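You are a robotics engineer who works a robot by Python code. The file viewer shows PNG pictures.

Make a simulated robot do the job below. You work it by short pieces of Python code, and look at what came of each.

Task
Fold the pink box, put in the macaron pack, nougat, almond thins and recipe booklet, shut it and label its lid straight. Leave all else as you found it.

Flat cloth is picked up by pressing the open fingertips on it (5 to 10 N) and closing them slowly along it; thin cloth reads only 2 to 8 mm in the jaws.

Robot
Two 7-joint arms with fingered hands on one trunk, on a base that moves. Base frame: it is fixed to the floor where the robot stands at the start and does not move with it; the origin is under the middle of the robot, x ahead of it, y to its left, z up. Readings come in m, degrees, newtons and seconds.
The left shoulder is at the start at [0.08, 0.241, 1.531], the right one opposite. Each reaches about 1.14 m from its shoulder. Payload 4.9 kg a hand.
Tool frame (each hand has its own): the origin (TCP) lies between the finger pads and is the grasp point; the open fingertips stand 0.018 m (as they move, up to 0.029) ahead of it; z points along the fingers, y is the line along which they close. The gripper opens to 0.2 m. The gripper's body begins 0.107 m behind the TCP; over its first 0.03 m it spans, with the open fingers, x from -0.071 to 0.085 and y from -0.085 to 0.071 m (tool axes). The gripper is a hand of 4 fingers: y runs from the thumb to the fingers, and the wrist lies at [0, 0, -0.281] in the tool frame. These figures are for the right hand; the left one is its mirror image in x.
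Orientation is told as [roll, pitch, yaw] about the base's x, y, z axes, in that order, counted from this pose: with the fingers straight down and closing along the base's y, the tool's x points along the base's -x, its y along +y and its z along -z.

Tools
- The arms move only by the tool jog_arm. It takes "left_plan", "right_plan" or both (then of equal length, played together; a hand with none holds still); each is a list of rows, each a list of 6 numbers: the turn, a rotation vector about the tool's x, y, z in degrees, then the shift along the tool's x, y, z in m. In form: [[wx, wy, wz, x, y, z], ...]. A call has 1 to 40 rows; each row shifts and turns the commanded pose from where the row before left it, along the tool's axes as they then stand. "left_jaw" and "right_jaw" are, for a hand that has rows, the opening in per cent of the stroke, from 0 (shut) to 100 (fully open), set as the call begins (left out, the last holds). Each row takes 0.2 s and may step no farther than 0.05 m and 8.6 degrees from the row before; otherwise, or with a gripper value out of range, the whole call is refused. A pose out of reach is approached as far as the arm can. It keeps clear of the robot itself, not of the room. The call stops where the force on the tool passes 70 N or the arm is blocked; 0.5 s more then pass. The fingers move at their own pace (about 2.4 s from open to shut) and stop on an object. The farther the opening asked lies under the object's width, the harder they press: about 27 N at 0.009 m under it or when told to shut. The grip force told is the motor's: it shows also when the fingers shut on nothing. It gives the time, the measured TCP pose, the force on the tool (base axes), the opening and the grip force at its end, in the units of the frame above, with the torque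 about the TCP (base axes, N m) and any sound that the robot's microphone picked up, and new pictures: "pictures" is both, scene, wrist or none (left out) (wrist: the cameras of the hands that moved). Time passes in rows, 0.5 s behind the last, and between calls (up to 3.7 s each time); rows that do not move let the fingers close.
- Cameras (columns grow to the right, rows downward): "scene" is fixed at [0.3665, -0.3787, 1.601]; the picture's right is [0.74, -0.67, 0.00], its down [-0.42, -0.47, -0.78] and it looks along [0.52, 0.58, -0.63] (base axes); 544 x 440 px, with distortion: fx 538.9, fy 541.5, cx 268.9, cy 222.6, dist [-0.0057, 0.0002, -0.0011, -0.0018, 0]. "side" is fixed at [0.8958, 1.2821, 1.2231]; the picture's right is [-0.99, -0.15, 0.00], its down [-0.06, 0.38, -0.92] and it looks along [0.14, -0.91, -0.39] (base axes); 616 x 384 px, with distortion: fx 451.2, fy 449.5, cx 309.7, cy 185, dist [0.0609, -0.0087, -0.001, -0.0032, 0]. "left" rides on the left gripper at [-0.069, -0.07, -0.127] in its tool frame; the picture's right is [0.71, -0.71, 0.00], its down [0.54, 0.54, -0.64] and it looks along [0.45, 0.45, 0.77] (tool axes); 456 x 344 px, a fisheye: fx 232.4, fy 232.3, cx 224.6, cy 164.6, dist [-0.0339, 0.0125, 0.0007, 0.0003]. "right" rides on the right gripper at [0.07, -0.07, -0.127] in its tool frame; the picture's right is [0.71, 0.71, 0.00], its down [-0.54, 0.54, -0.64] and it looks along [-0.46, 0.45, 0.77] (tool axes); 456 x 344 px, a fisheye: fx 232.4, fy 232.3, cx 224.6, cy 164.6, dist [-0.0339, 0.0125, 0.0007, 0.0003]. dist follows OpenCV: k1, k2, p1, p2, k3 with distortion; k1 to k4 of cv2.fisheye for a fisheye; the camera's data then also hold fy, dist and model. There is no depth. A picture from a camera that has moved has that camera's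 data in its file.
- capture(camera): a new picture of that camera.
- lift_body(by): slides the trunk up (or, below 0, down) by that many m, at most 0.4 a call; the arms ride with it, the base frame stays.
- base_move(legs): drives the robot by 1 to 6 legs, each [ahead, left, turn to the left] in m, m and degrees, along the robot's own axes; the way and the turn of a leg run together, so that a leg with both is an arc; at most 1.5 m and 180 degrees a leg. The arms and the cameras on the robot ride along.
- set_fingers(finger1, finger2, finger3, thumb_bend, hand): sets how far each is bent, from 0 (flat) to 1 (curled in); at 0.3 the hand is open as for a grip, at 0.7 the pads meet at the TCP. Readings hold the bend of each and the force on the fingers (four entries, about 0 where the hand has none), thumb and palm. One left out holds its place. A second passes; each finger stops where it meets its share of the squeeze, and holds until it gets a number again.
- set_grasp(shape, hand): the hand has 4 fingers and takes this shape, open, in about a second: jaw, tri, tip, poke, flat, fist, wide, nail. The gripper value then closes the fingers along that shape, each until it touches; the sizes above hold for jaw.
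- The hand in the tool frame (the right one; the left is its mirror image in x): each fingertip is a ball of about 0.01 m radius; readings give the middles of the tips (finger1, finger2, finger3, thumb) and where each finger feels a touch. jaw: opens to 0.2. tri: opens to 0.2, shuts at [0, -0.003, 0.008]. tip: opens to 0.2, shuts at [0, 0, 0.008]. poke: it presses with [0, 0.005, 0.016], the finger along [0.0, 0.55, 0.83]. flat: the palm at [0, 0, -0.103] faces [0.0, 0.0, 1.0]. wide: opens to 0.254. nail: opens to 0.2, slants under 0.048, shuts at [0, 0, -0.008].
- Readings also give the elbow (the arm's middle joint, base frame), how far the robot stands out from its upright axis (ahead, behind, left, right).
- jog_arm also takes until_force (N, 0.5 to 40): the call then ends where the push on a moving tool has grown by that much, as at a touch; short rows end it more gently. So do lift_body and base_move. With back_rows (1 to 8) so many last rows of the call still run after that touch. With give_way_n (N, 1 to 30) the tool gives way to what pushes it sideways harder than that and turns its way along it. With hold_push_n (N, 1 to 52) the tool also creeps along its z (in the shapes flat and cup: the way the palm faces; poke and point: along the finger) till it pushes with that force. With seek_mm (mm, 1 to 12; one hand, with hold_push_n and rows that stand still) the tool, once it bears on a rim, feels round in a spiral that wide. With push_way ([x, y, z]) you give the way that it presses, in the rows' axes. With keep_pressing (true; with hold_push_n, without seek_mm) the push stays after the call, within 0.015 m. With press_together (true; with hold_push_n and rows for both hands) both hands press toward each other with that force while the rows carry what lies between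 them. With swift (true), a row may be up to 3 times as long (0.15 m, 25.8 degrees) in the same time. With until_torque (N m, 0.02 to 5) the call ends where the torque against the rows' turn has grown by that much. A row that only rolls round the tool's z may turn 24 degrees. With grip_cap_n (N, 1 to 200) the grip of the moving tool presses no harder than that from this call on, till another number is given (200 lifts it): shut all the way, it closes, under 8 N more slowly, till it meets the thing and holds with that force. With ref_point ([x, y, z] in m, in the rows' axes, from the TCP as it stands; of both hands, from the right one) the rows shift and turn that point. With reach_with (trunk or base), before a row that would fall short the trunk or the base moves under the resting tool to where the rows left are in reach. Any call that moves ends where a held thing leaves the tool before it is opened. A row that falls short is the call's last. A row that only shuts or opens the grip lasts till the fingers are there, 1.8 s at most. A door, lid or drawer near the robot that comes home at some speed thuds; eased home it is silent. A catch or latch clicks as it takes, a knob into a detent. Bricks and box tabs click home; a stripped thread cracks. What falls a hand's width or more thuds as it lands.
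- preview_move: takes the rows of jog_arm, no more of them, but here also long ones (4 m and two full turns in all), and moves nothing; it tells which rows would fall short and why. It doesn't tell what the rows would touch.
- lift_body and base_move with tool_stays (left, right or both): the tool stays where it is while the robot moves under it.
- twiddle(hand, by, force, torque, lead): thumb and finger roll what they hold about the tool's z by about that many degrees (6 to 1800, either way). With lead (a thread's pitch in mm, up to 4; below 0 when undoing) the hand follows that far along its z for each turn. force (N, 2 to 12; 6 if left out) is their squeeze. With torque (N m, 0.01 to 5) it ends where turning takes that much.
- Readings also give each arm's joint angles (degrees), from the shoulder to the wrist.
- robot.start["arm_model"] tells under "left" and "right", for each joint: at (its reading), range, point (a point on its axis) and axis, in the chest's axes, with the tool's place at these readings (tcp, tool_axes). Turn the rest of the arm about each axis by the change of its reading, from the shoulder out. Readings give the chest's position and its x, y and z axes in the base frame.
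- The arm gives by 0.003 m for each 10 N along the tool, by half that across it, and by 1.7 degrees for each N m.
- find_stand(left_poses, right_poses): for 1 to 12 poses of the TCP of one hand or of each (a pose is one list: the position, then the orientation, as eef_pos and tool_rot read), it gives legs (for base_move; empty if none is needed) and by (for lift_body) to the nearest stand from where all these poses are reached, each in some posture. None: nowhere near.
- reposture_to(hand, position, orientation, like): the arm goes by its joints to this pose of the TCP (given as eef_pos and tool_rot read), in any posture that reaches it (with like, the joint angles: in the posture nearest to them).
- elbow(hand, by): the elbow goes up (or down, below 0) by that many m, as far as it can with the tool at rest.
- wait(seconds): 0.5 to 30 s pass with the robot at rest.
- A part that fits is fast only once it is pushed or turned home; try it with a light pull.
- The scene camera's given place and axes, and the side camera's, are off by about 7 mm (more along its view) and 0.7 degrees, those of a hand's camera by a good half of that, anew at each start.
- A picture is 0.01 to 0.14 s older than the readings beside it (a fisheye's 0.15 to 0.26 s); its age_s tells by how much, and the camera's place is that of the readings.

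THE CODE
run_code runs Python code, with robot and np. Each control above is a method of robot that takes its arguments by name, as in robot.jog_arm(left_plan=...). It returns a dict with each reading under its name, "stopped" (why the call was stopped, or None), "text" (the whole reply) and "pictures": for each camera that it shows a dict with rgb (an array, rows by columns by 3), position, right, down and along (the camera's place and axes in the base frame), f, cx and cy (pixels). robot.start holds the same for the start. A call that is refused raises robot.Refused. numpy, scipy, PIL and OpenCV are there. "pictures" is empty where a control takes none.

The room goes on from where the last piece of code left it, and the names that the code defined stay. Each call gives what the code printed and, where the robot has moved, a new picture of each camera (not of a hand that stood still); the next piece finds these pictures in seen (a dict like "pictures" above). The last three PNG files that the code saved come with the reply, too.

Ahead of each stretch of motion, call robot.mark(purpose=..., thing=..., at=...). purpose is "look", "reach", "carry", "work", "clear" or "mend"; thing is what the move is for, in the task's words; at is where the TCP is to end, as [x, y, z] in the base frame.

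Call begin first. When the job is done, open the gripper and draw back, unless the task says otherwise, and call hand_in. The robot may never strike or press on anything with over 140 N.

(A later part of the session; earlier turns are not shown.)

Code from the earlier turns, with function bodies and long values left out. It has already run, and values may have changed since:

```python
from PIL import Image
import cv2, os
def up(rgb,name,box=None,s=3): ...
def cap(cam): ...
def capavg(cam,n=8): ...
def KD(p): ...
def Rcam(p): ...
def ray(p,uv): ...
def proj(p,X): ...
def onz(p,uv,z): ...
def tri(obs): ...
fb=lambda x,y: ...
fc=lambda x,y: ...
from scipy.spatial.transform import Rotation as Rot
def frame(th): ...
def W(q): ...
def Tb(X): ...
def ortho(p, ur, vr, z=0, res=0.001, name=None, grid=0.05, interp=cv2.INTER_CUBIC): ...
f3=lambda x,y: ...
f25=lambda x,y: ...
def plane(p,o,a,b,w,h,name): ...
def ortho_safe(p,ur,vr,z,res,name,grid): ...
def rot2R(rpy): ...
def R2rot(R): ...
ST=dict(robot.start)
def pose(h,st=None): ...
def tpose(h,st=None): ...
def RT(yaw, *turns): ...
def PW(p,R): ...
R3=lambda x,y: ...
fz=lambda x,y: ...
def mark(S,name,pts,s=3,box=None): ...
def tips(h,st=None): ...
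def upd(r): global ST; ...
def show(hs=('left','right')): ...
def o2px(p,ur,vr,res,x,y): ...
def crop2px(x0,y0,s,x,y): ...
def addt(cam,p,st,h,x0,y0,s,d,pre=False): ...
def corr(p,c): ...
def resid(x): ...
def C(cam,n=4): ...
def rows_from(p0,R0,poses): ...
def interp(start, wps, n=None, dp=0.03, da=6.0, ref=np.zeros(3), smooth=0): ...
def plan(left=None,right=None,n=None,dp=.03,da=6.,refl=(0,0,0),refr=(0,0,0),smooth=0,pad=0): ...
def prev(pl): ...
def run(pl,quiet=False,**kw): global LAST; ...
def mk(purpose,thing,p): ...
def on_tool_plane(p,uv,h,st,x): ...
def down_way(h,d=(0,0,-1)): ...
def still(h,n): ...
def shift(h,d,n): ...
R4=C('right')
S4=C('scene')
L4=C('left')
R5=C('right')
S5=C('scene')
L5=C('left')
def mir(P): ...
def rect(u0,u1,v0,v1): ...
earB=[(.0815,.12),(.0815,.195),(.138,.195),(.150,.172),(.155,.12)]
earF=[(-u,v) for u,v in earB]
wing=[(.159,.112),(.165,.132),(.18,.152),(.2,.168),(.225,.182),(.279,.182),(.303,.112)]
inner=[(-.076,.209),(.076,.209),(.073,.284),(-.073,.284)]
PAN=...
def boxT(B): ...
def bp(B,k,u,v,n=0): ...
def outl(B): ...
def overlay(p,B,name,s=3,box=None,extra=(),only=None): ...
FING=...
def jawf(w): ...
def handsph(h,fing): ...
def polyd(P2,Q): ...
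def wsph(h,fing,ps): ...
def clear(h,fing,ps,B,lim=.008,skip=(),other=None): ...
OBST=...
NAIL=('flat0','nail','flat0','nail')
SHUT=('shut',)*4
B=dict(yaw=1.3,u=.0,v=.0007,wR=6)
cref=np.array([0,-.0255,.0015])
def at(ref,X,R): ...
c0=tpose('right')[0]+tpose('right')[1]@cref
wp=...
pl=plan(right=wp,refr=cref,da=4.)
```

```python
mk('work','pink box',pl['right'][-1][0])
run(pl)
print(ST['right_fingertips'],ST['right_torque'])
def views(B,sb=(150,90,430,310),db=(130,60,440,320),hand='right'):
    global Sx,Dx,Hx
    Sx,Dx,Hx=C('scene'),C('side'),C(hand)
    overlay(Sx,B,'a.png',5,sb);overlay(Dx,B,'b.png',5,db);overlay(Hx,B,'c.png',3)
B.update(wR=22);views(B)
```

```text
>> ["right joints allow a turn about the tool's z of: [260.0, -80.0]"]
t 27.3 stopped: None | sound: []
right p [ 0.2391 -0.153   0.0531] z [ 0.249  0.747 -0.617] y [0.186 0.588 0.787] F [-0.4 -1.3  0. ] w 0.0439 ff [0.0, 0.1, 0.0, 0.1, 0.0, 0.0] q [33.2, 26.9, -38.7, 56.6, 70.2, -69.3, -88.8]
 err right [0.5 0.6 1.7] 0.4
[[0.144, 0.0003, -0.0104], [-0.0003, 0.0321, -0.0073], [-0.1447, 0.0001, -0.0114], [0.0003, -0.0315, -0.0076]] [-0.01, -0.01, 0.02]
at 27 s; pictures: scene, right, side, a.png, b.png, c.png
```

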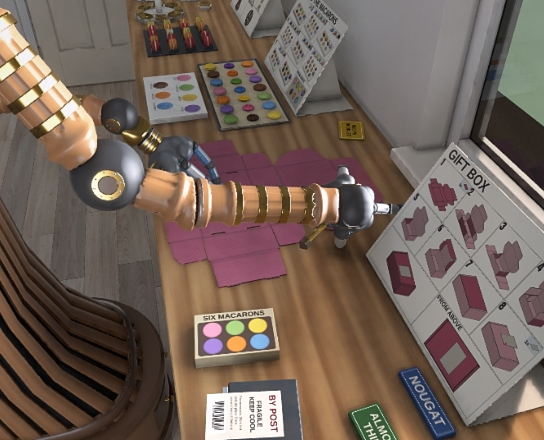

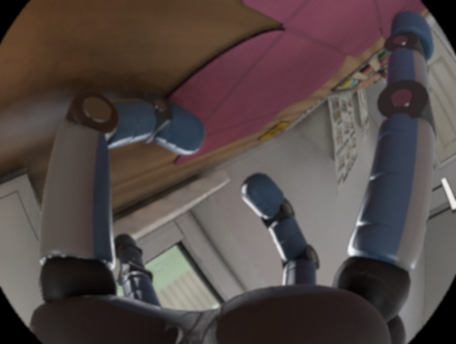

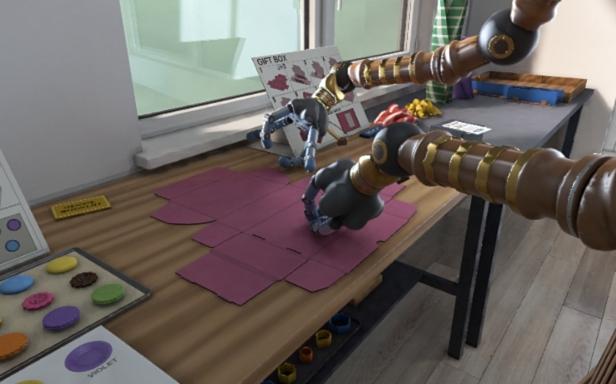

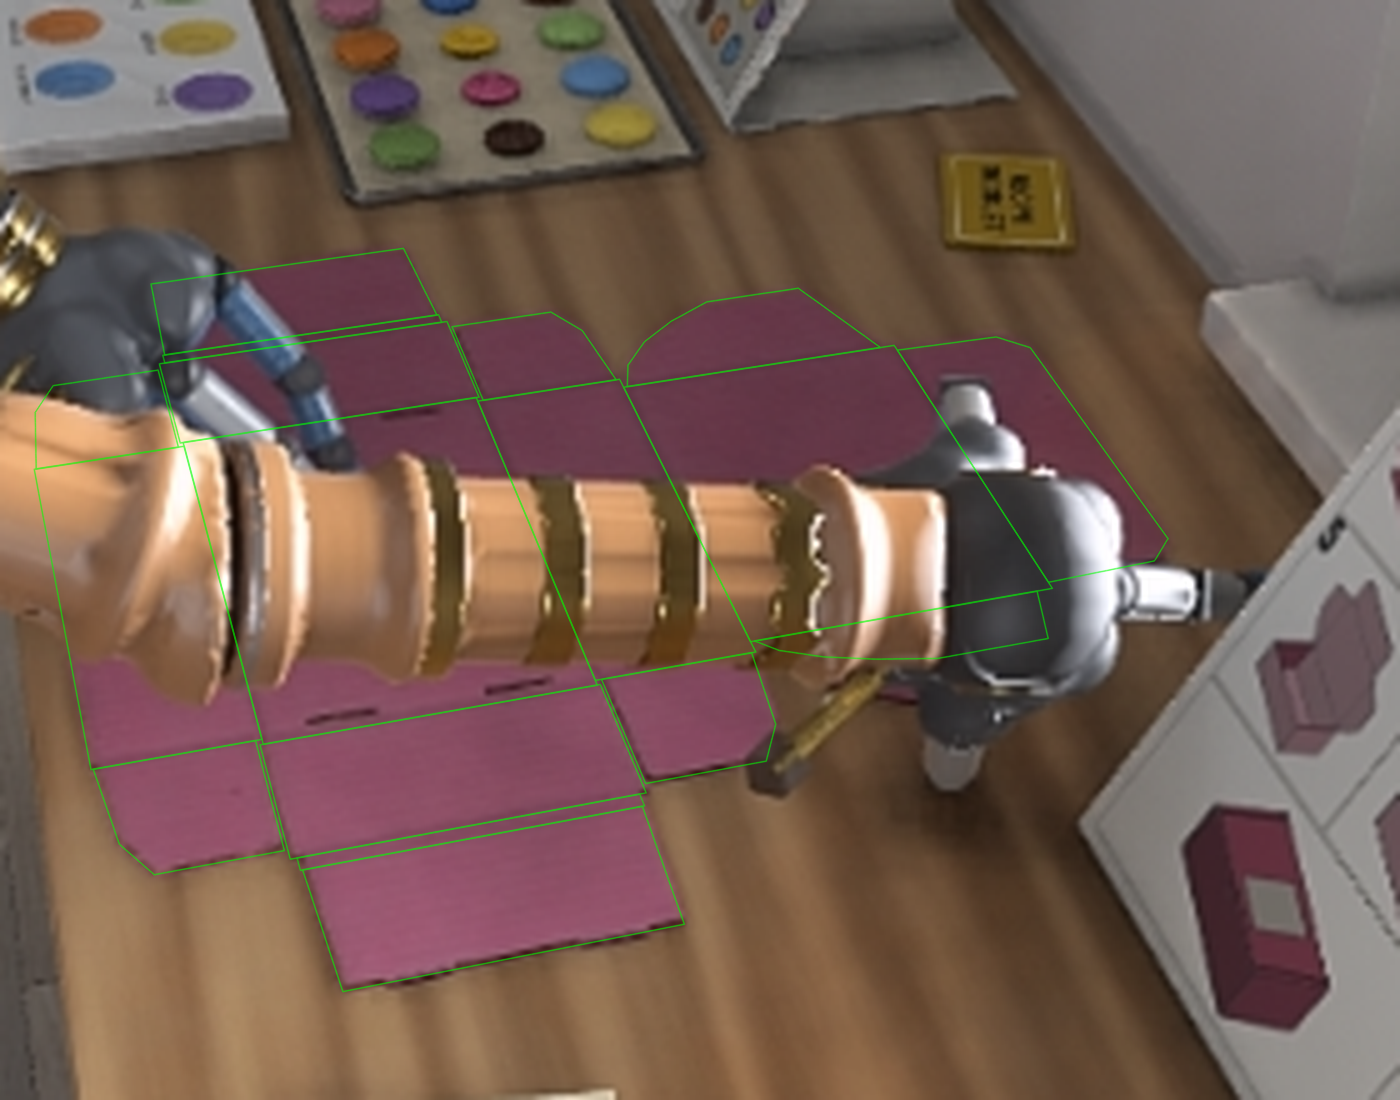

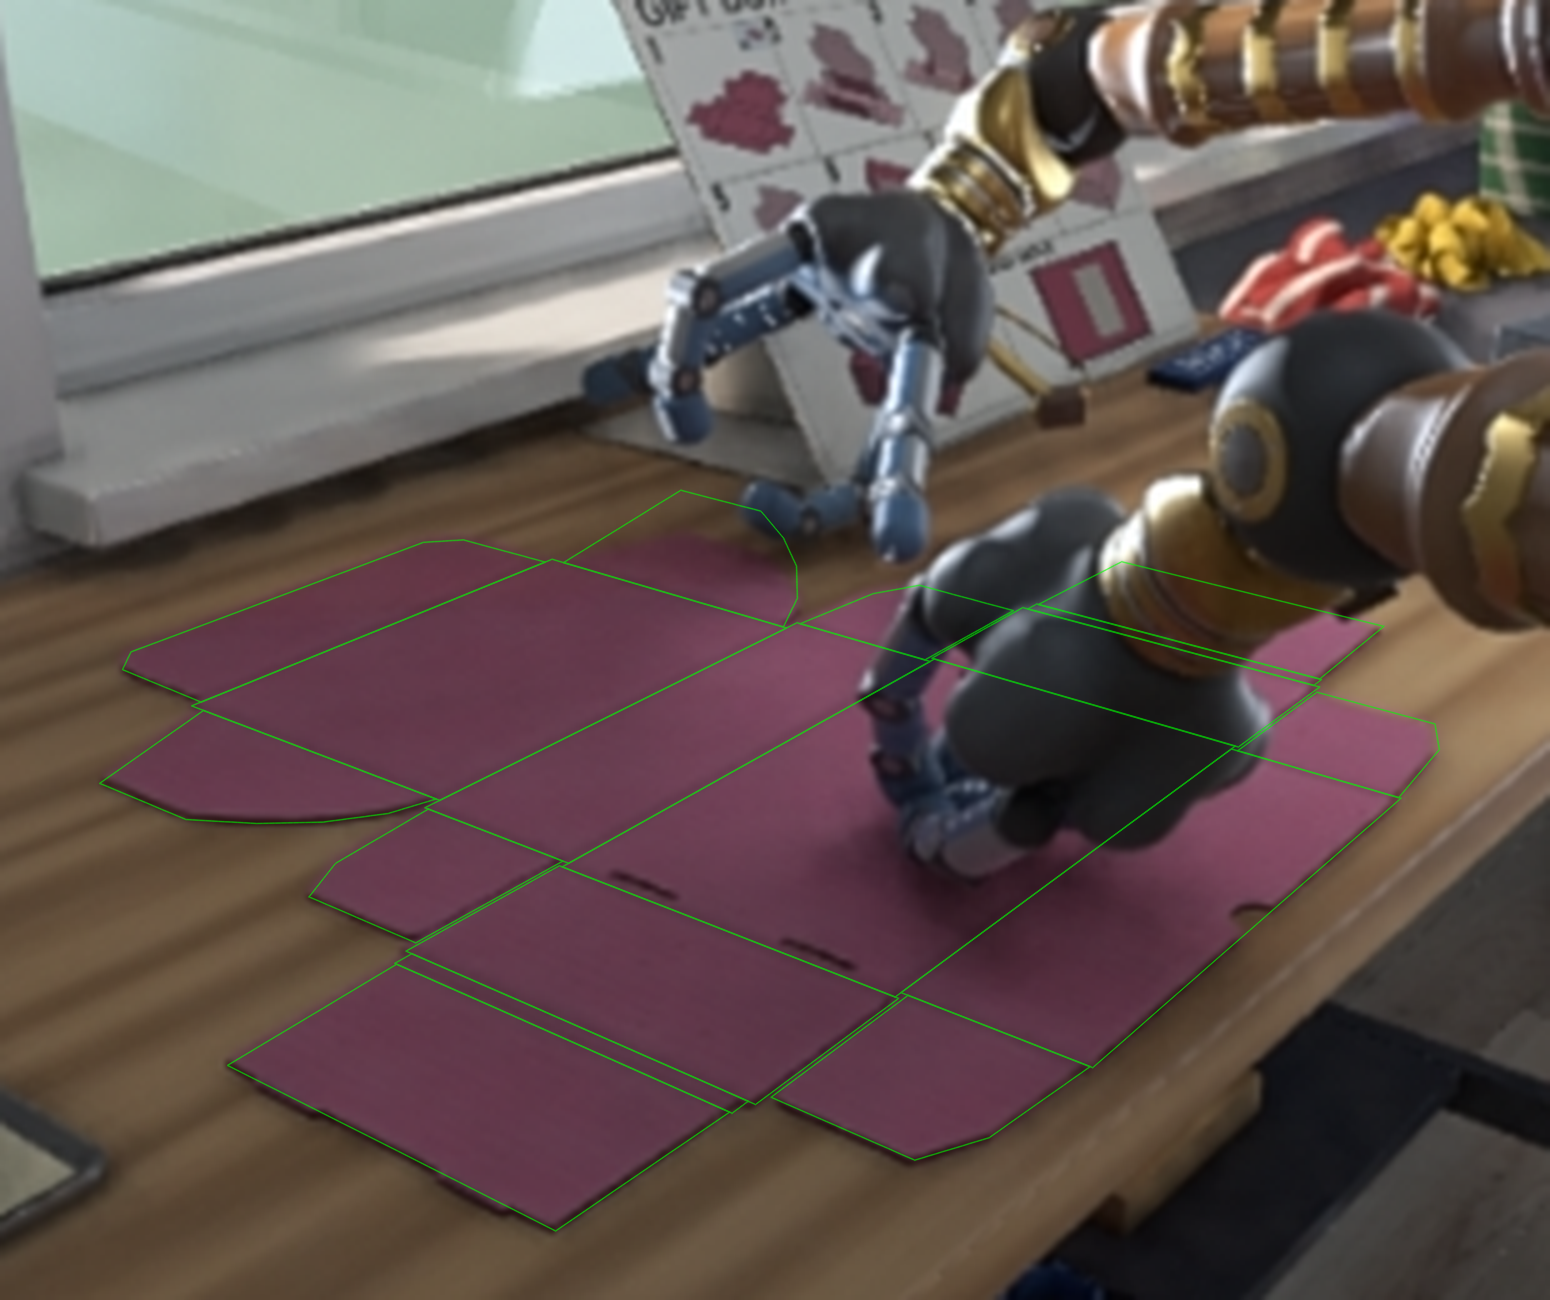

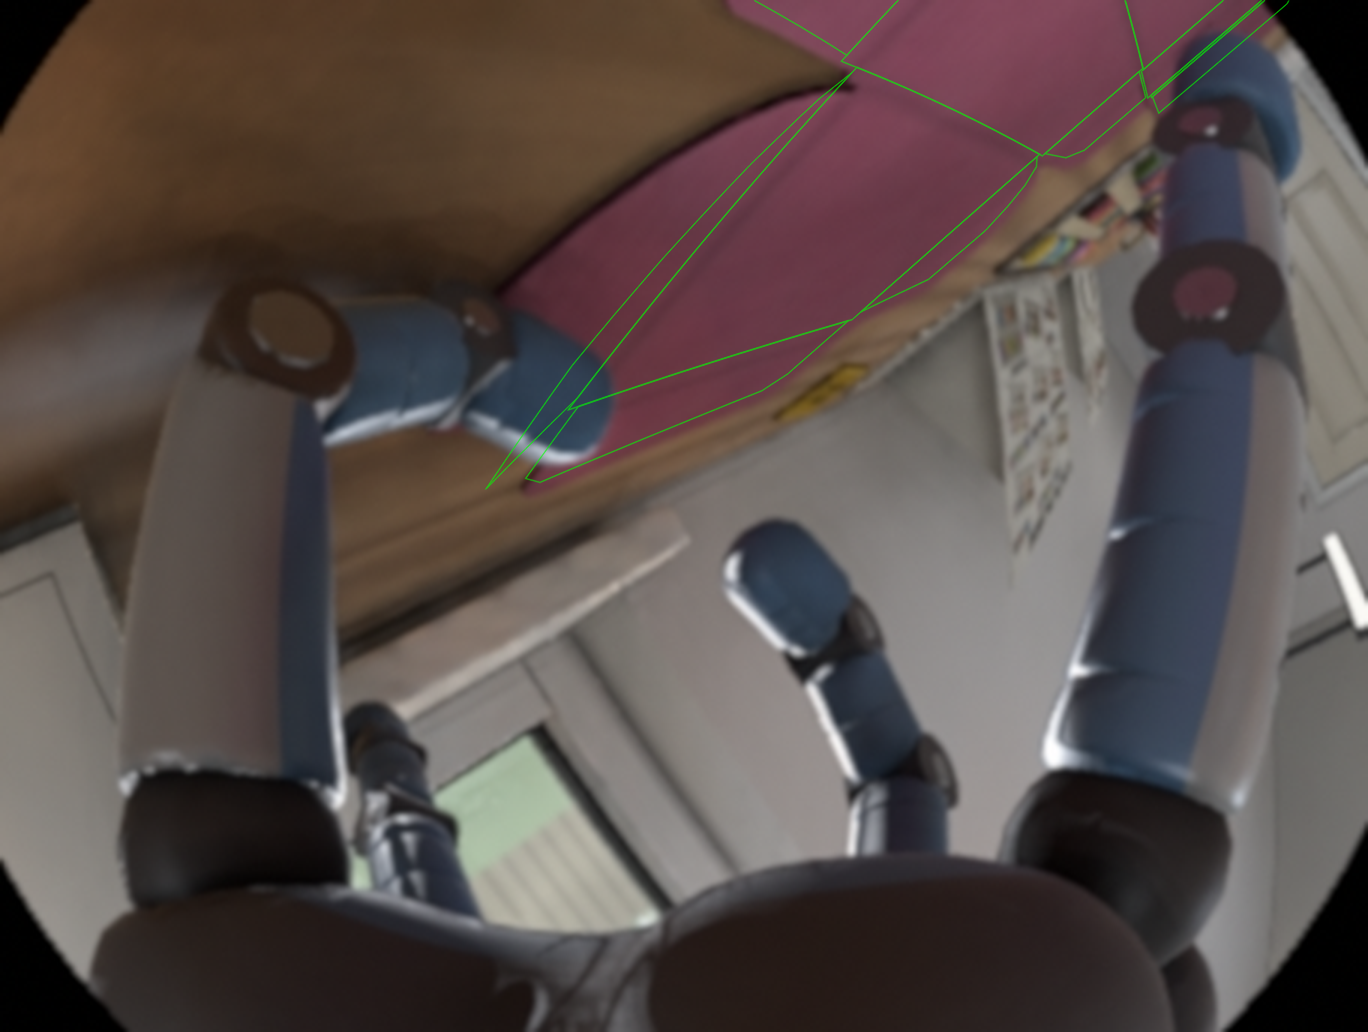

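```python
B.update(wR=0)
mk('mend','pink box',[.245,-.149,.004])
run(still('left',4),hold_push_n=24,push_way=down_way('left'),keep_pressing=True,quiet=True)
RR1=RT(0,('u',4))
run(plan(right=[(np.array([.243,-.166,.028]),RT(0,('u',18),('z',-5))),(np.array([.245,-.161,.0055]),RR1)],da=6,smooth=1),quiet=True)
p,R=tpose('right'); print(p)
tg=np.array([.245,-.1475,p[2]])
run({'right':[(p,R)]*2+[(p+(tg-p)*(i+1)/5,R) for i in range(5)]},hold_push_n=2.5,push_way=down_way('right'))
print(ST['right_fingertips'],ST['right_torque']); show(['left'])
```

```text
>> ["left joints allow a turn about the tool's z of: [280.0, -30.0]"]
>> ["right joints allow a turn about the tool's z of: [260.0, -110.0]"]
[ 0.2449 -0.1626  0.0041]
>> ["right joints allow a turn about the tool's z of: [250.0, -110.0]"]
t 32.6 stopped: None | sound: []
right p [ 0.2446 -0.1482  0.0045] z [-0.007  0.066 -0.998] y [0.    0.998 0.066] F [-1.  -4.2  5.2] w 0.0463 ff [0.0, 0.0, 0.1, 0.1, 6.9, 0.0] q [17.3, 41.7, -57.3, 48.6, 38.7, -75.9, -67.7]
 err right [-0.4 -0.7  0.4] 0.3
[[0.144, 0.0003, -0.0104], [-0.0003, 0.0321, -0.0073], [-0.1447, 0.0001, -0.0114], [-0.0004, -0.0334, -0.0068]] [-0.18, 0.07, -0.01]
t 32.6 stopped: None | sound: []
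left p [-0.0297  0.0137  0.0223] z [ 0.673 -0.241 -0.699] y [0.706 0.492 0.51 ] F [-4.  -0.5 24.1] w 0.0 ff [0.1, 0.0, 0.0, 0.1, 0.0, 0.0] q [-6.5, -24.9, -17.4, 107.1, -11.2, -37.7, 50.0]
at 33 s; pictures: scene, right, side
```

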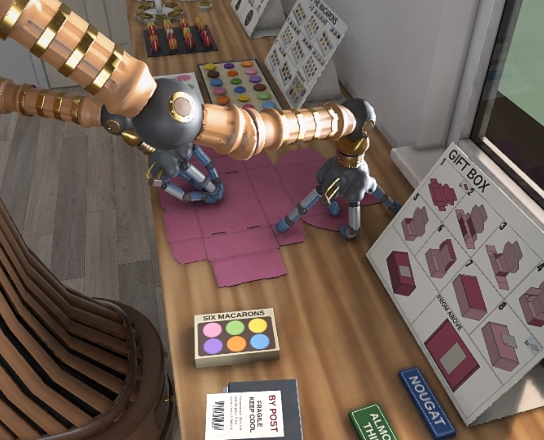

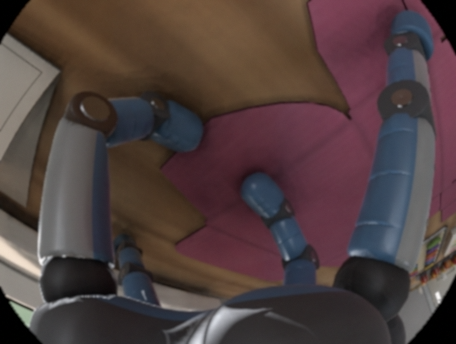

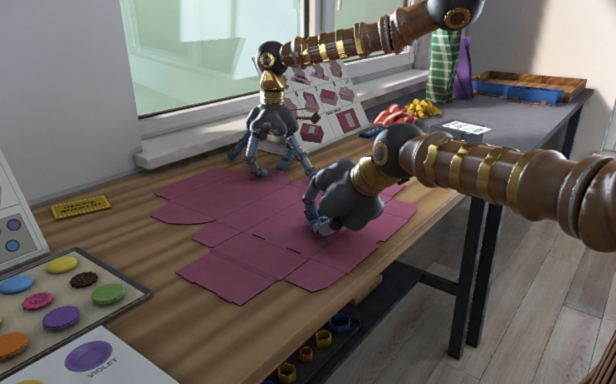

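```python
p,R=tpose('right')
phis=np.radians([1.5,4,7,11,15,20,25,30,35,40,45,50,55,58]); bs=np.minimum(.0025,.0012+np.arange(14)*.0007)
ps=[(p+np.array([0,.07-(.07-b)*np.cos(f),(.07-b)*np.sin(f)]),R) for f,b in zip(phis,bs)]
mk('work','pink box',ps[-1][0])
run({'right':ps}); print(ST['right_fingertips'],ST['right_torque'])
B.update(wR=58);views(B)
```

```text
>> ["right joints allow a turn about the tool's z of: [250.0, -120.0]"]
t 36.4 stopped: None | sound: []
right p [ 0.2451 -0.1146  0.0594] z [-0.005  0.07  -0.998] y [0.002 0.998 0.07 ] F [ 0.1 -0.   0.3] w 0.0435 ff [0.0, 0.1, 0.1, 0.0, 0.0, 0.0] q [17.9, 41.7, -56.9, 58.0, 37.7, -83.3, -62.7]
 err right [ 0.6 -0.6 -2.3] 0.2
[[0.144, 0.0003, -0.0104], [-0.0003, 0.0321, -0.0073], [-0.1447, 0.0001, -0.0114], [0.0004, -0.0325, -0.0089]] [-0.02, 0.01, -0.02]
at 36 s; pictures: scene, right, side, a.png, b.png, c.png
```

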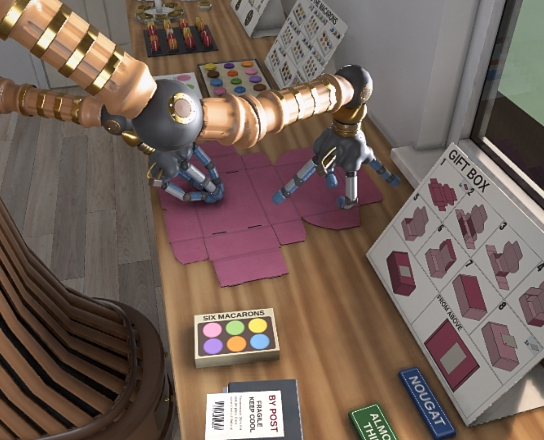

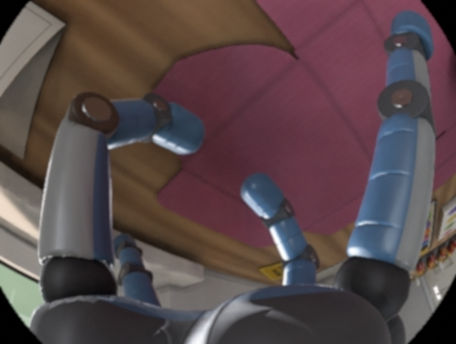

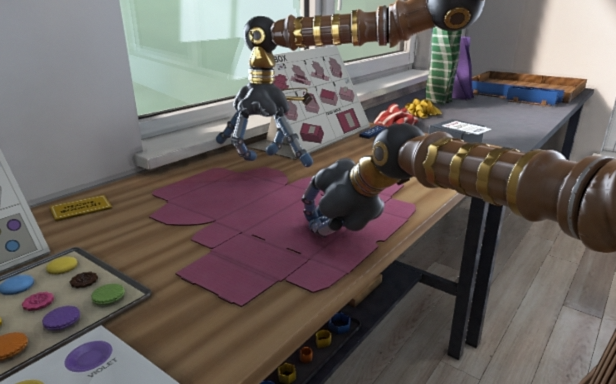

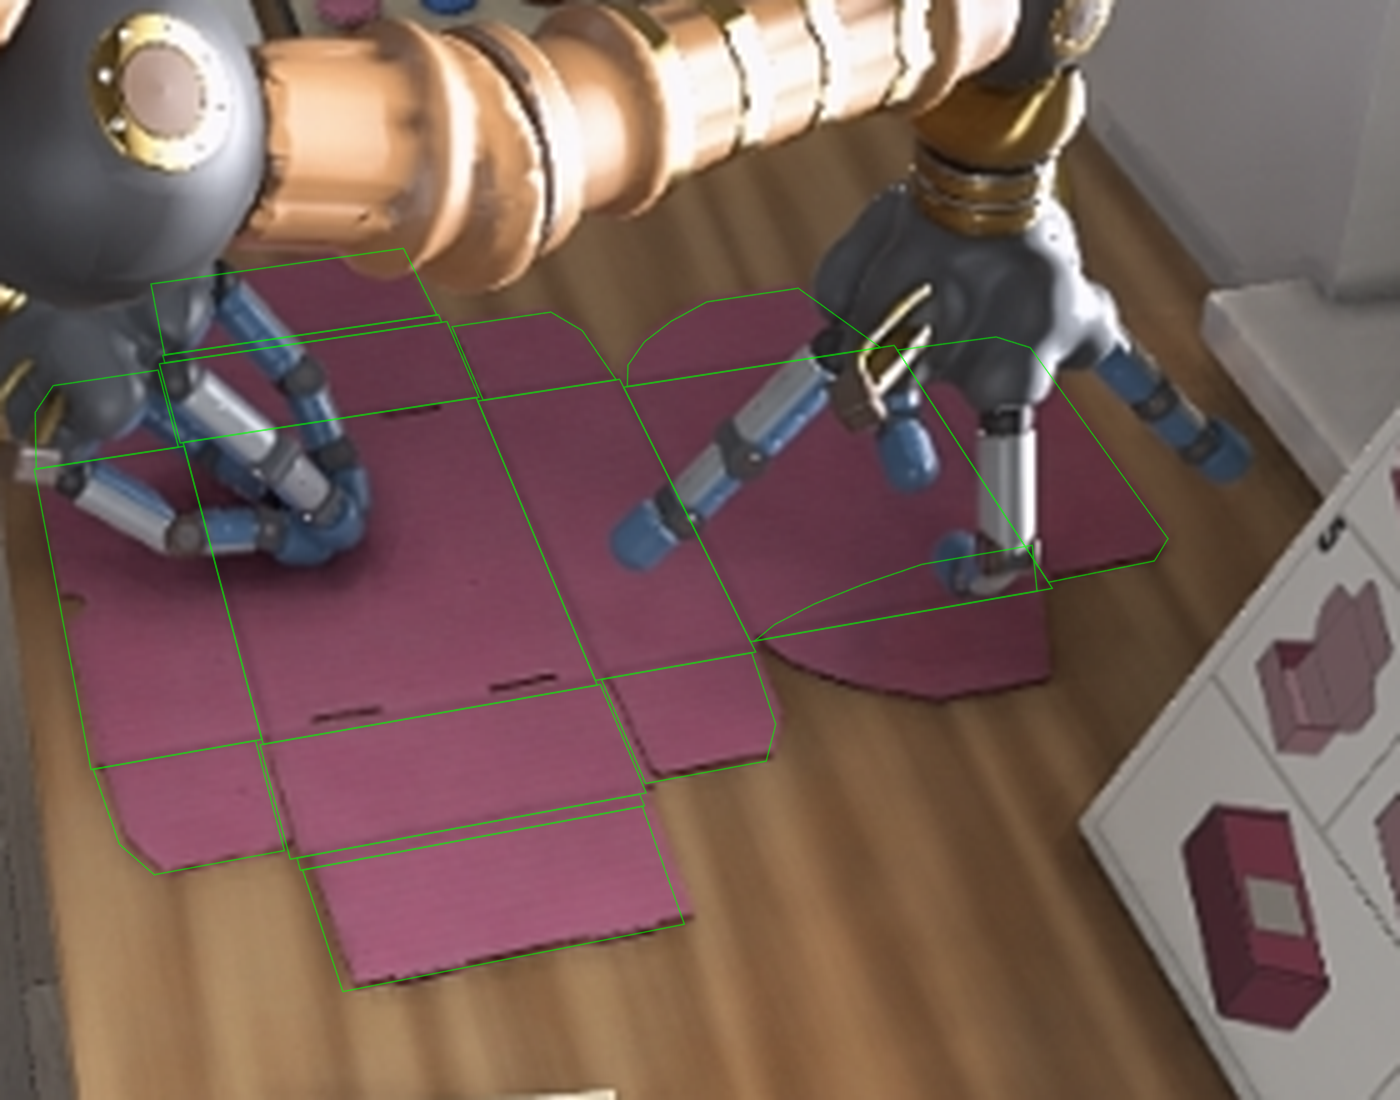

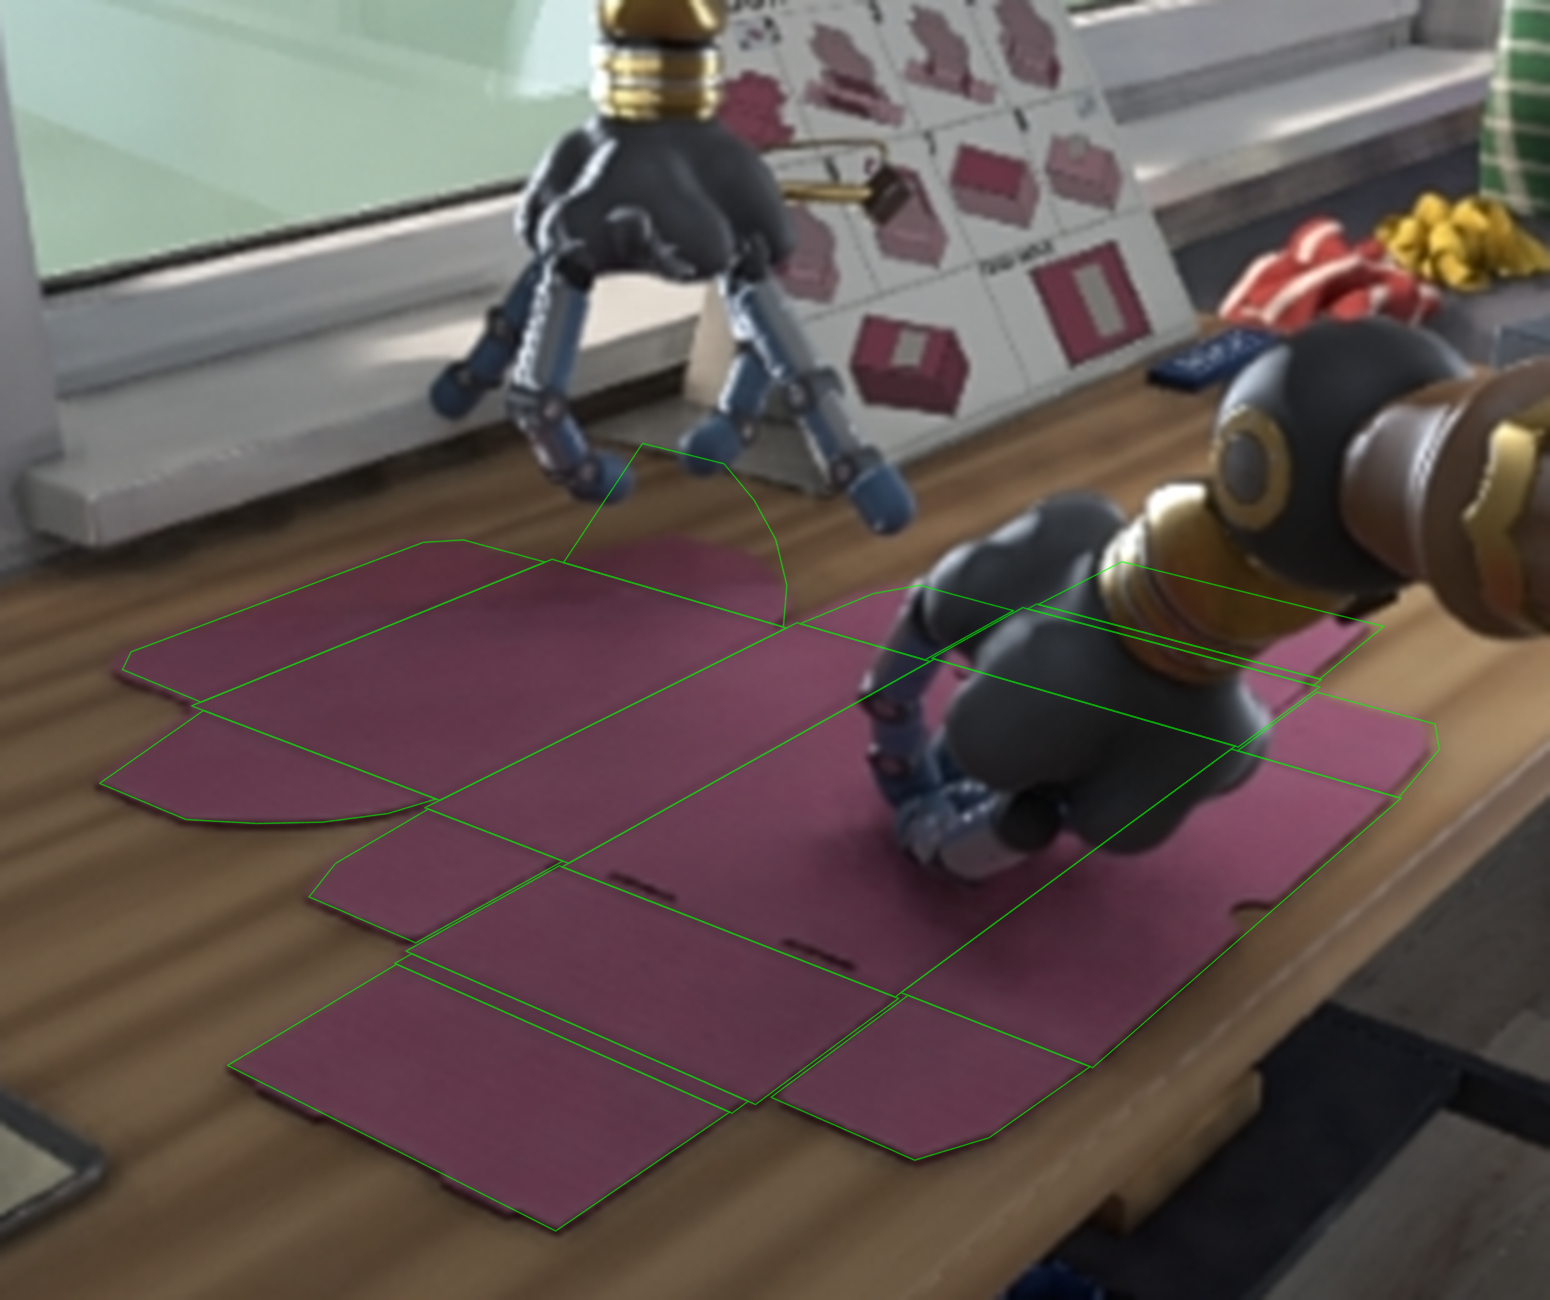

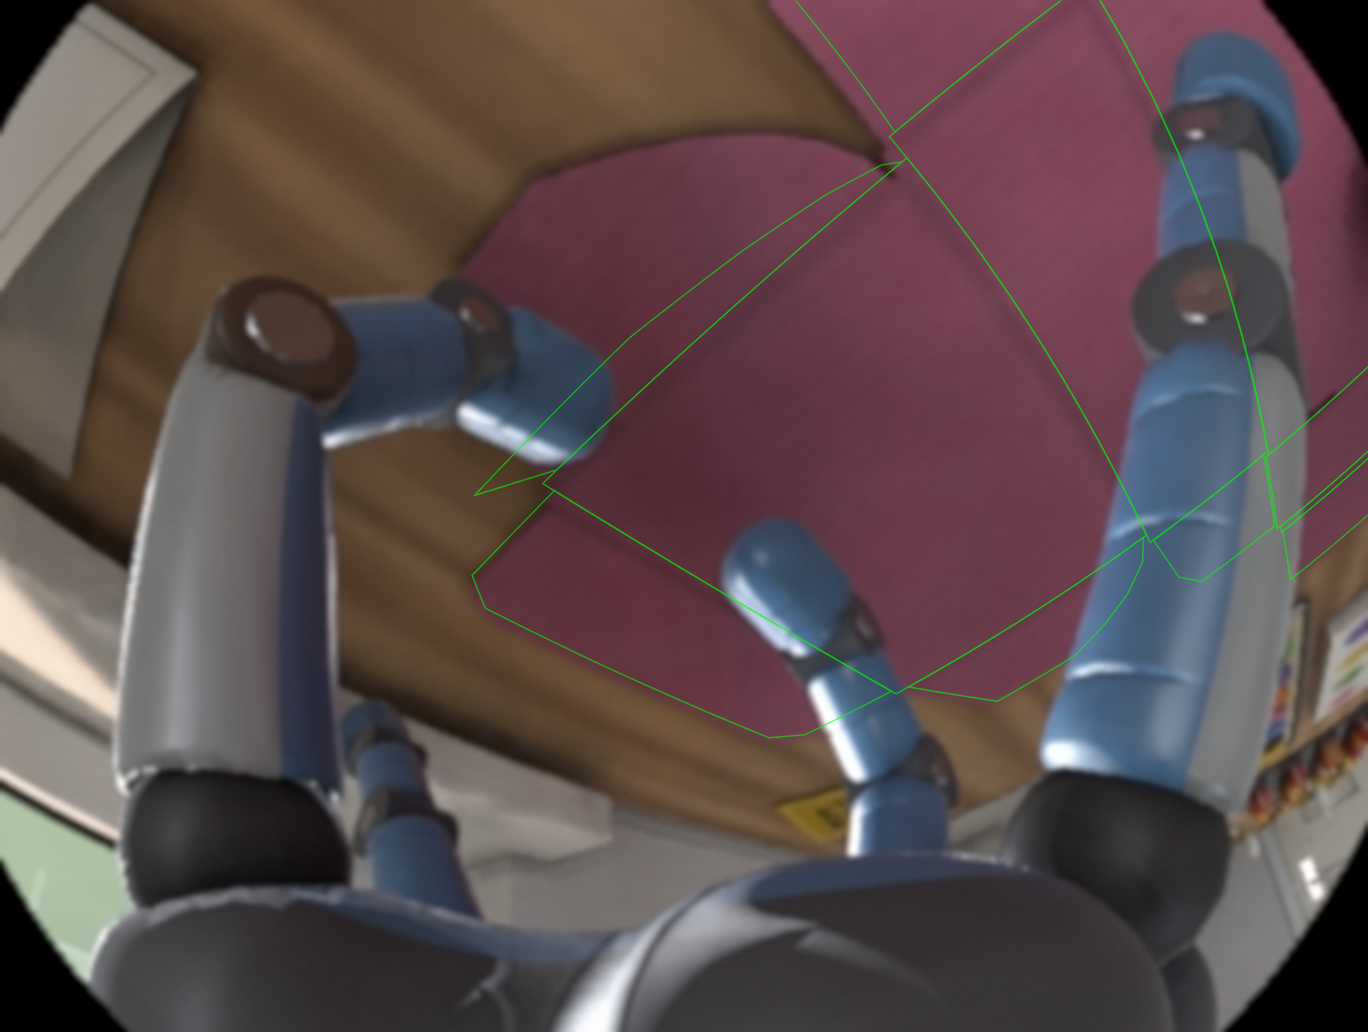

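```python
def RZ(h,z,cam):
    z=np.array(z,float);z/=np.linalg.norm(z); c=np.array(cam,float);c-=z*(c@z);c/=np.linalg.norm(c)
    ct=np.array([1 if h=='right' else -1,-1,0])/np.sqrt(2); zt=np.array([0,0,1.])
    return np.c_[c,np.cross(z,c),z]@np.c_[ct,np.cross(zt,ct),zt].T
def dirv(az,el): a,e=np.radians([az,el]); return np.array([np.cos(a)*np.cos(e),np.sin(a)*np.cos(e),np.sin(e)])
def rotabout(ps,c,ax,a):
    Q=Rot.from_rotvec(np.array(ax,float)/np.linalg.norm(ax)*np.radians(a)).as_matrix(); return (np.array(c)+Q@(ps[0]-np.array(c)),Q@ps[1])
def prevw(**w):
    n=max(len(v) for v in w.values())
    return prev({h:list(v)+[v[-1]]*(n-len(v)) for h,v in w.items()})
RR2=RZ('right',dirv(150,-45),dirv(240,0)); pR2=np.array([.019,-.035,.024])
pL,RL=tpose('left')
RL2=RZ('left',dirv(-38,-10),[0,0,-1]); pL2=np.array([-.250,.075,.002])
B2=dict(u=-.11,yaw=2)
def foldback(B,a):  # base raised about the back crease
    Bq=dict(B);Bq['back']=a;Bq['ry']=a
    d=bp(B,'base',.0785,0)-bp(Bq,'base',.0785,0); Bq['u']=B.get('u',0)+d[0];Bq['v']=B.get('v',0)+d[1];Bq['z']=d[2]; return Bq
cr=bp(B2,'base',.0785,0); ax=bp(B2,'base',.0785,1)-cr
arc=[rotabout((pL2,RL2),cr,ax,a) for a in (30,60,90,115)]
print(prevw(left=[(pL+[-.11,0,0],RL),(pL+[-.13,.04,.05],RL),(pL2-.06*RL2[:,2],RL2),(pL2,RL2)]+arc,right=[(pR2+[0,0,.05],RR2),(pR2,RR2)]))
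for a,w in zip((0,30,60,90,115),[(pL2,RL2)]+arc):
    print(a,clear('left',(jawf(.01),)*4,w,foldback(B2,a),other=('right',SHUT,(pR2,RR2))),clear('right',SHUT,(pR2,RR2),foldback(B2,a)))
c=Tb(np.r_[ST['robot x, y, heading'][:2],.8])
Sx=C('scene'); overlay(Sx,B2,'a.png',3,extra=[c+[r*np.cos(t),r*np.sin(t),z] for r,z in((.12,0),(.16,0),(.3,-.6)) for t in np.arange(0,6.28,.2)])
```

```text
left hand would fall short: row 8 (row 8: joint 1 at its end (1 is at the shoulder); short by 0.086 m and 23.0 degrees; another posture of the arm reaches the last pose; with reach_with the robot looks for a place from which the rows are in reach)
left fingertips at the last pose, as now bent (base frame): [[1.084, 0.512, 0.987], [1.093, 0.506, 0.98], [1.096, 0.517, 0.973], [1.088, 0.524, 0.98]]
right fingertips at the last pose, as now bent (base frame): [[0.883, 0.437, 0.904], [1.017, 0.456, 0.846], [1.132, 0.42, 0.76], [0.995, 0.405, 0.814]]
0 ['f11-front(out) 3', 'f12-front(out) -1', 'f22-front(in) -2', 'f32-front(in) -2', 'th1-front(out) 2', 'th2-front(out) -1', 'th1-eFL(out) 5'] ['f32-back(in) -1', 'th2-back(in) -1', 'f32-table 1', 'th2-table 1']
30 ['f11-front(out) 3', 'f12-front(out) -1', 'f22-front(in) -2', 'f32-front(in) -2', 'th1-front(out) 2', 'th2-front(out) -1', 'th1-eFL(out) 5'] ['f32-back(in) -1', 'th2-back(in) -1', 'f32-table 1', 'th2-table 1']
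60 ['f11-front(out) 3', 'f12-front(out) -1', 'f22-front(in) -2', 'f32-front(in) -2', 'th1-front(out) 2', 'th2-front(out) -1', 'th1-eFL(out) 5'] ['f32-back(in) -1', 'th2-back(in) -1', 'f32-table 1', 'th2-table 1']
90 ['f11-front(out) 3', 'f12-front(out) -1', 'f22-front(in) -2', 'f32-front(in) -2', 'th1-front(out) 2', 'th2-front(out) -1', 'th1-eFL(out) 5'] ['f32-back(in) -1', 'th2-back(in) -1', 'f32-table 1', 'th2-table 1']
115 ['f11-front(out) 3', 'f12-front(out) -1', 'f22-front(in) -2', 'f32-front(in) -2', 'th1-front(out) 2', 'th2-front(out) -1', 'th1-eFL(out) 5'] ['f10-base(in) -6', 'f11-base(in) -5', 'f12-base(in) 5', 'body-base(in) -5', 'f10-front(in) 4', 'body-front(in) -6', 'f32-back(in) -1', 'th2-back(in) -1', 'body-eFR(in) 0', 'body-oR(in) 3', 'cam-oR(in) -1', 'f32-table 1', 'th2-table 1']
at 36 s; pictures: scene, side, a.png
```

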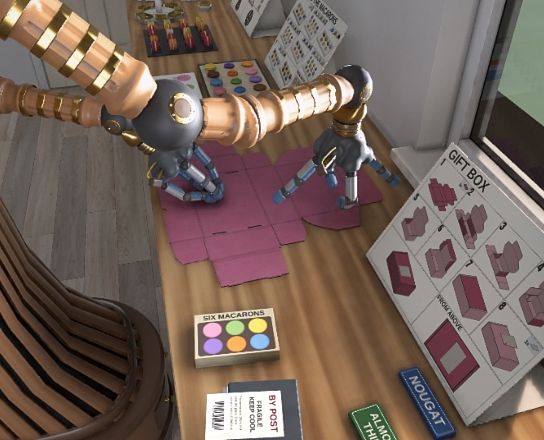

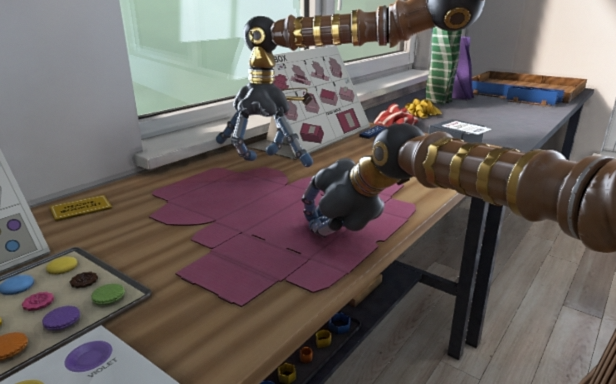

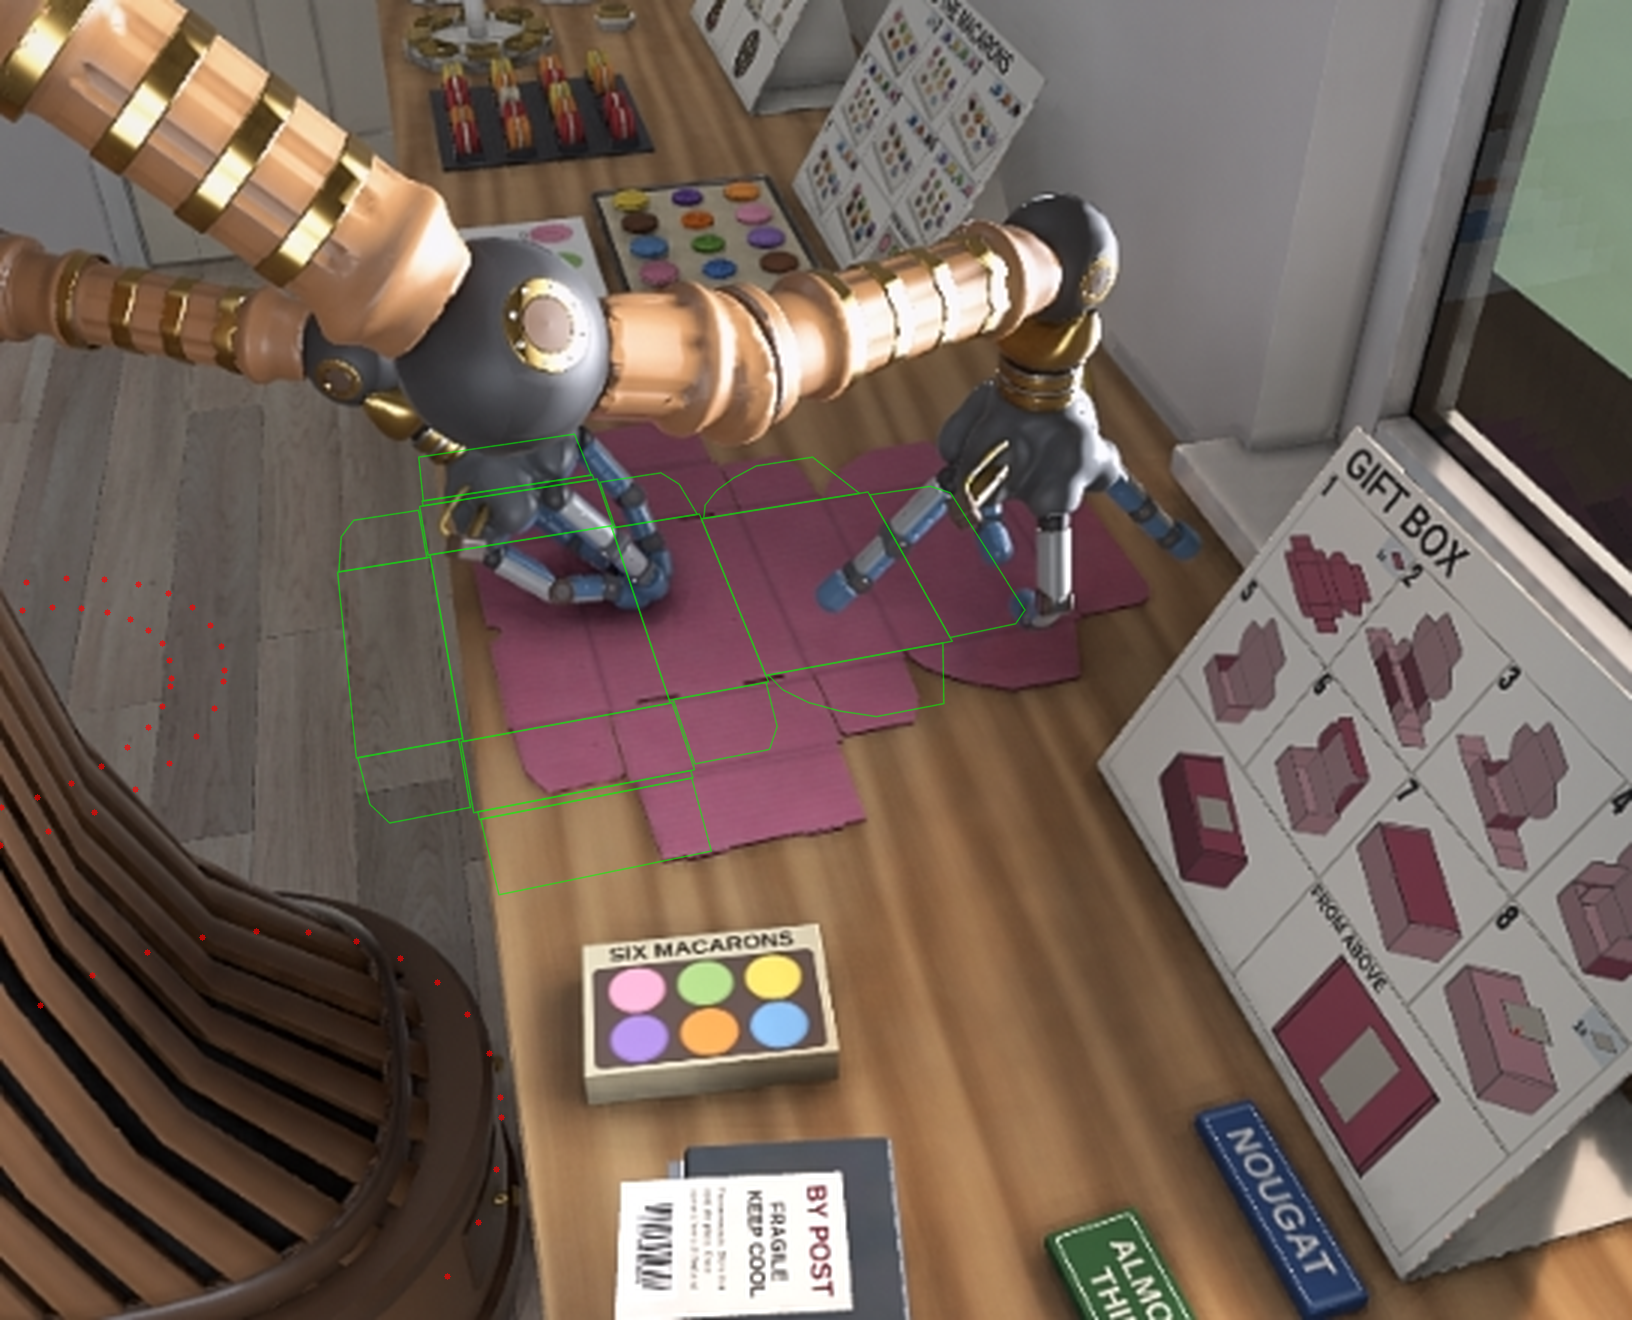

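```python
def short(t): return t.split('\n')[0][:260]
def pv(h,w,off=(0,0,0)):
    ps=interp(tpose(h),[(p+np.array(off),R) for p,R in w],dp=.1,da=20)
    if len(ps)>40: ps=interp(tpose(h),[(p+np.array(off),R) for p,R in w],n=40)
    return len(ps),short(prev({h:ps}))
for off in ((0,0,0),(.06,0,0),(.11,0,0),(.11,0,.12)):
  for az,el,v in ((-38,-10,.075),(-25,-15,.03),(-15,-15,0)):
    RL2=RZ('left',dirv(az,el),[0,0,-1]); pL2=np.array([-.250,v,.002])
    arc=[rotabout((pL2,RL2),cr,ax,a) for a in (30,60,90,112,90,60,30,0)]
    print(off,az,el,pv('left',[(pL+[-.11,0,0],RL),(pL+[-.16,.04,.05],RL),(pL2-.05*RL2[:,2],RL2),(pL2,RL2)]+arc,off))
  print(' right',pv('right',[(pR2+[0,0,.05],RR2),(pR2,RR2)],off))
```

```text
(0, 0, 0) -38 -10 (19, 'left hand would fall short: row 13, 14 (row 13: joint 1 at its end (1 is at the shoulder); short by 0.048 m and 13.0 degrees; another posture of the arm reaches the last pose; with reach_with the robot looks for a place from which the rows are in reach)')
(0, 0, 0) -25 -15 (19, 'left hand would fall short: row 12, 13, 14, 15 (row 12: joint 1 at its end (1 is at the shoulder); short by 0.025 m and 6.0 degrees; another posture of the arm reaches the last pose; with reach_with the robot looks for a place from which the rows are in reach)')
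(0, 0, 0) -15 -15 (19, "left hand would fall short: row 6, 7, 12, 13, 14, 15 (row 6: the arm would meet the robot's body; short by 0.009 m and 6.0 degrees; the last pose is in reach with the trunk moved by 0.15 m; with reach_with the robot looks for a place from which the rows are in")
 right (3, 'every row is in reach')
(0.06, 0, 0) -38 -10 (19, "left hand would fall short: row 16 (row 16: the arm would meet the robot's body; short by 0.022 m and 6.0 degrees; another posture of the arm reaches the last pose; with reach_with the robot looks for a place from which the rows are in reach)")
(0.06, 0, 0) -25 -15 (18, 'left hand would fall short: row 11, 16, 17, 18 (row 11: joint 6 at its end (1 is at the shoulder); short by 0.034 m and 9.0 degrees; another posture of the arm reaches the last pose; with reach_with the robot looks for a place from which the rows are in reach)')
(0.06, 0, 0) -15 -15 (18, 'left hand would fall short: row 11, 17, 18 (row 11: joint 6 at its end (1 is at the shoulder); short by 0.046 m and 13.0 degrees; the last pose is in reach with the trunk moved by -0.1 m; with reach_with the robot looks for a place from which the rows are in r')
 right (3, 'every row is in reach')
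(0.11, 0, 0) -38 -10 (18, 'every row is in reach')
(0.11, 0, 0) -25 -15 (18, 'left hand would fall short: row 11, 17, 18 (row 11: joint 6 at its end (1 is at the shoulder); short by 0.043 m and 11.0 degrees; another posture of the arm reaches the last pose; with reach_with the robot looks for a place from which the rows are in reach)')
(0.11, 0, 0) -15 -15 (18, 'left hand would fall short: row 17, 18 (row 17: joint 3 at its end (1 is at the shoulder); short by 0.043 m and 12.0 degrees; another posture of the arm reaches the last pose; with reach_with the robot looks for a place from which the rows are in reach)')
 right (3, 'right hand would fall short: row 3 (row 3: the arm is stretched; short by 0.043 m and 6.0 degrees; the last pose is in reach with the trunk moved by -0.1 m; with reach_with the robot looks for a place from which the rows are in reach)')
(0.11, 0, 0.12) -38 -10 (19, 'left hand would fall short: row 12, 13, 14, 15, 16 (row 12: joint 1 at its end (1 is at the shoulder); short by 0.053 m and 14.0 degrees; another posture of the arm reaches the last pose; with reach_with the robot looks for a place from which the rows are in r')
(0.11, 0, 0.12) -25 -15 (19, 'left hand would fall short: row 11, 18, 19 (row 11: joint 6 at its end (1 is at the shoulder); short by 0.025 m and 7.0 degrees; another posture of the arm reaches the last pose; with reach_with the robot looks for a place from which the rows are in reach)')
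(0.11, 0, 0.12) -15 -15 (19, 'left hand would fall short: row 11, 18, 19 (row 11: joint 6 at its end (1 is at the shoulder); short by 0.041 m and 11.0 degrees; another posture of the arm reaches the last pose; with reach_with the robot looks for a place from which the rows are in reach)')
 right (3, 'every row is in reach')
at 36 s; pictures: scene, side
```

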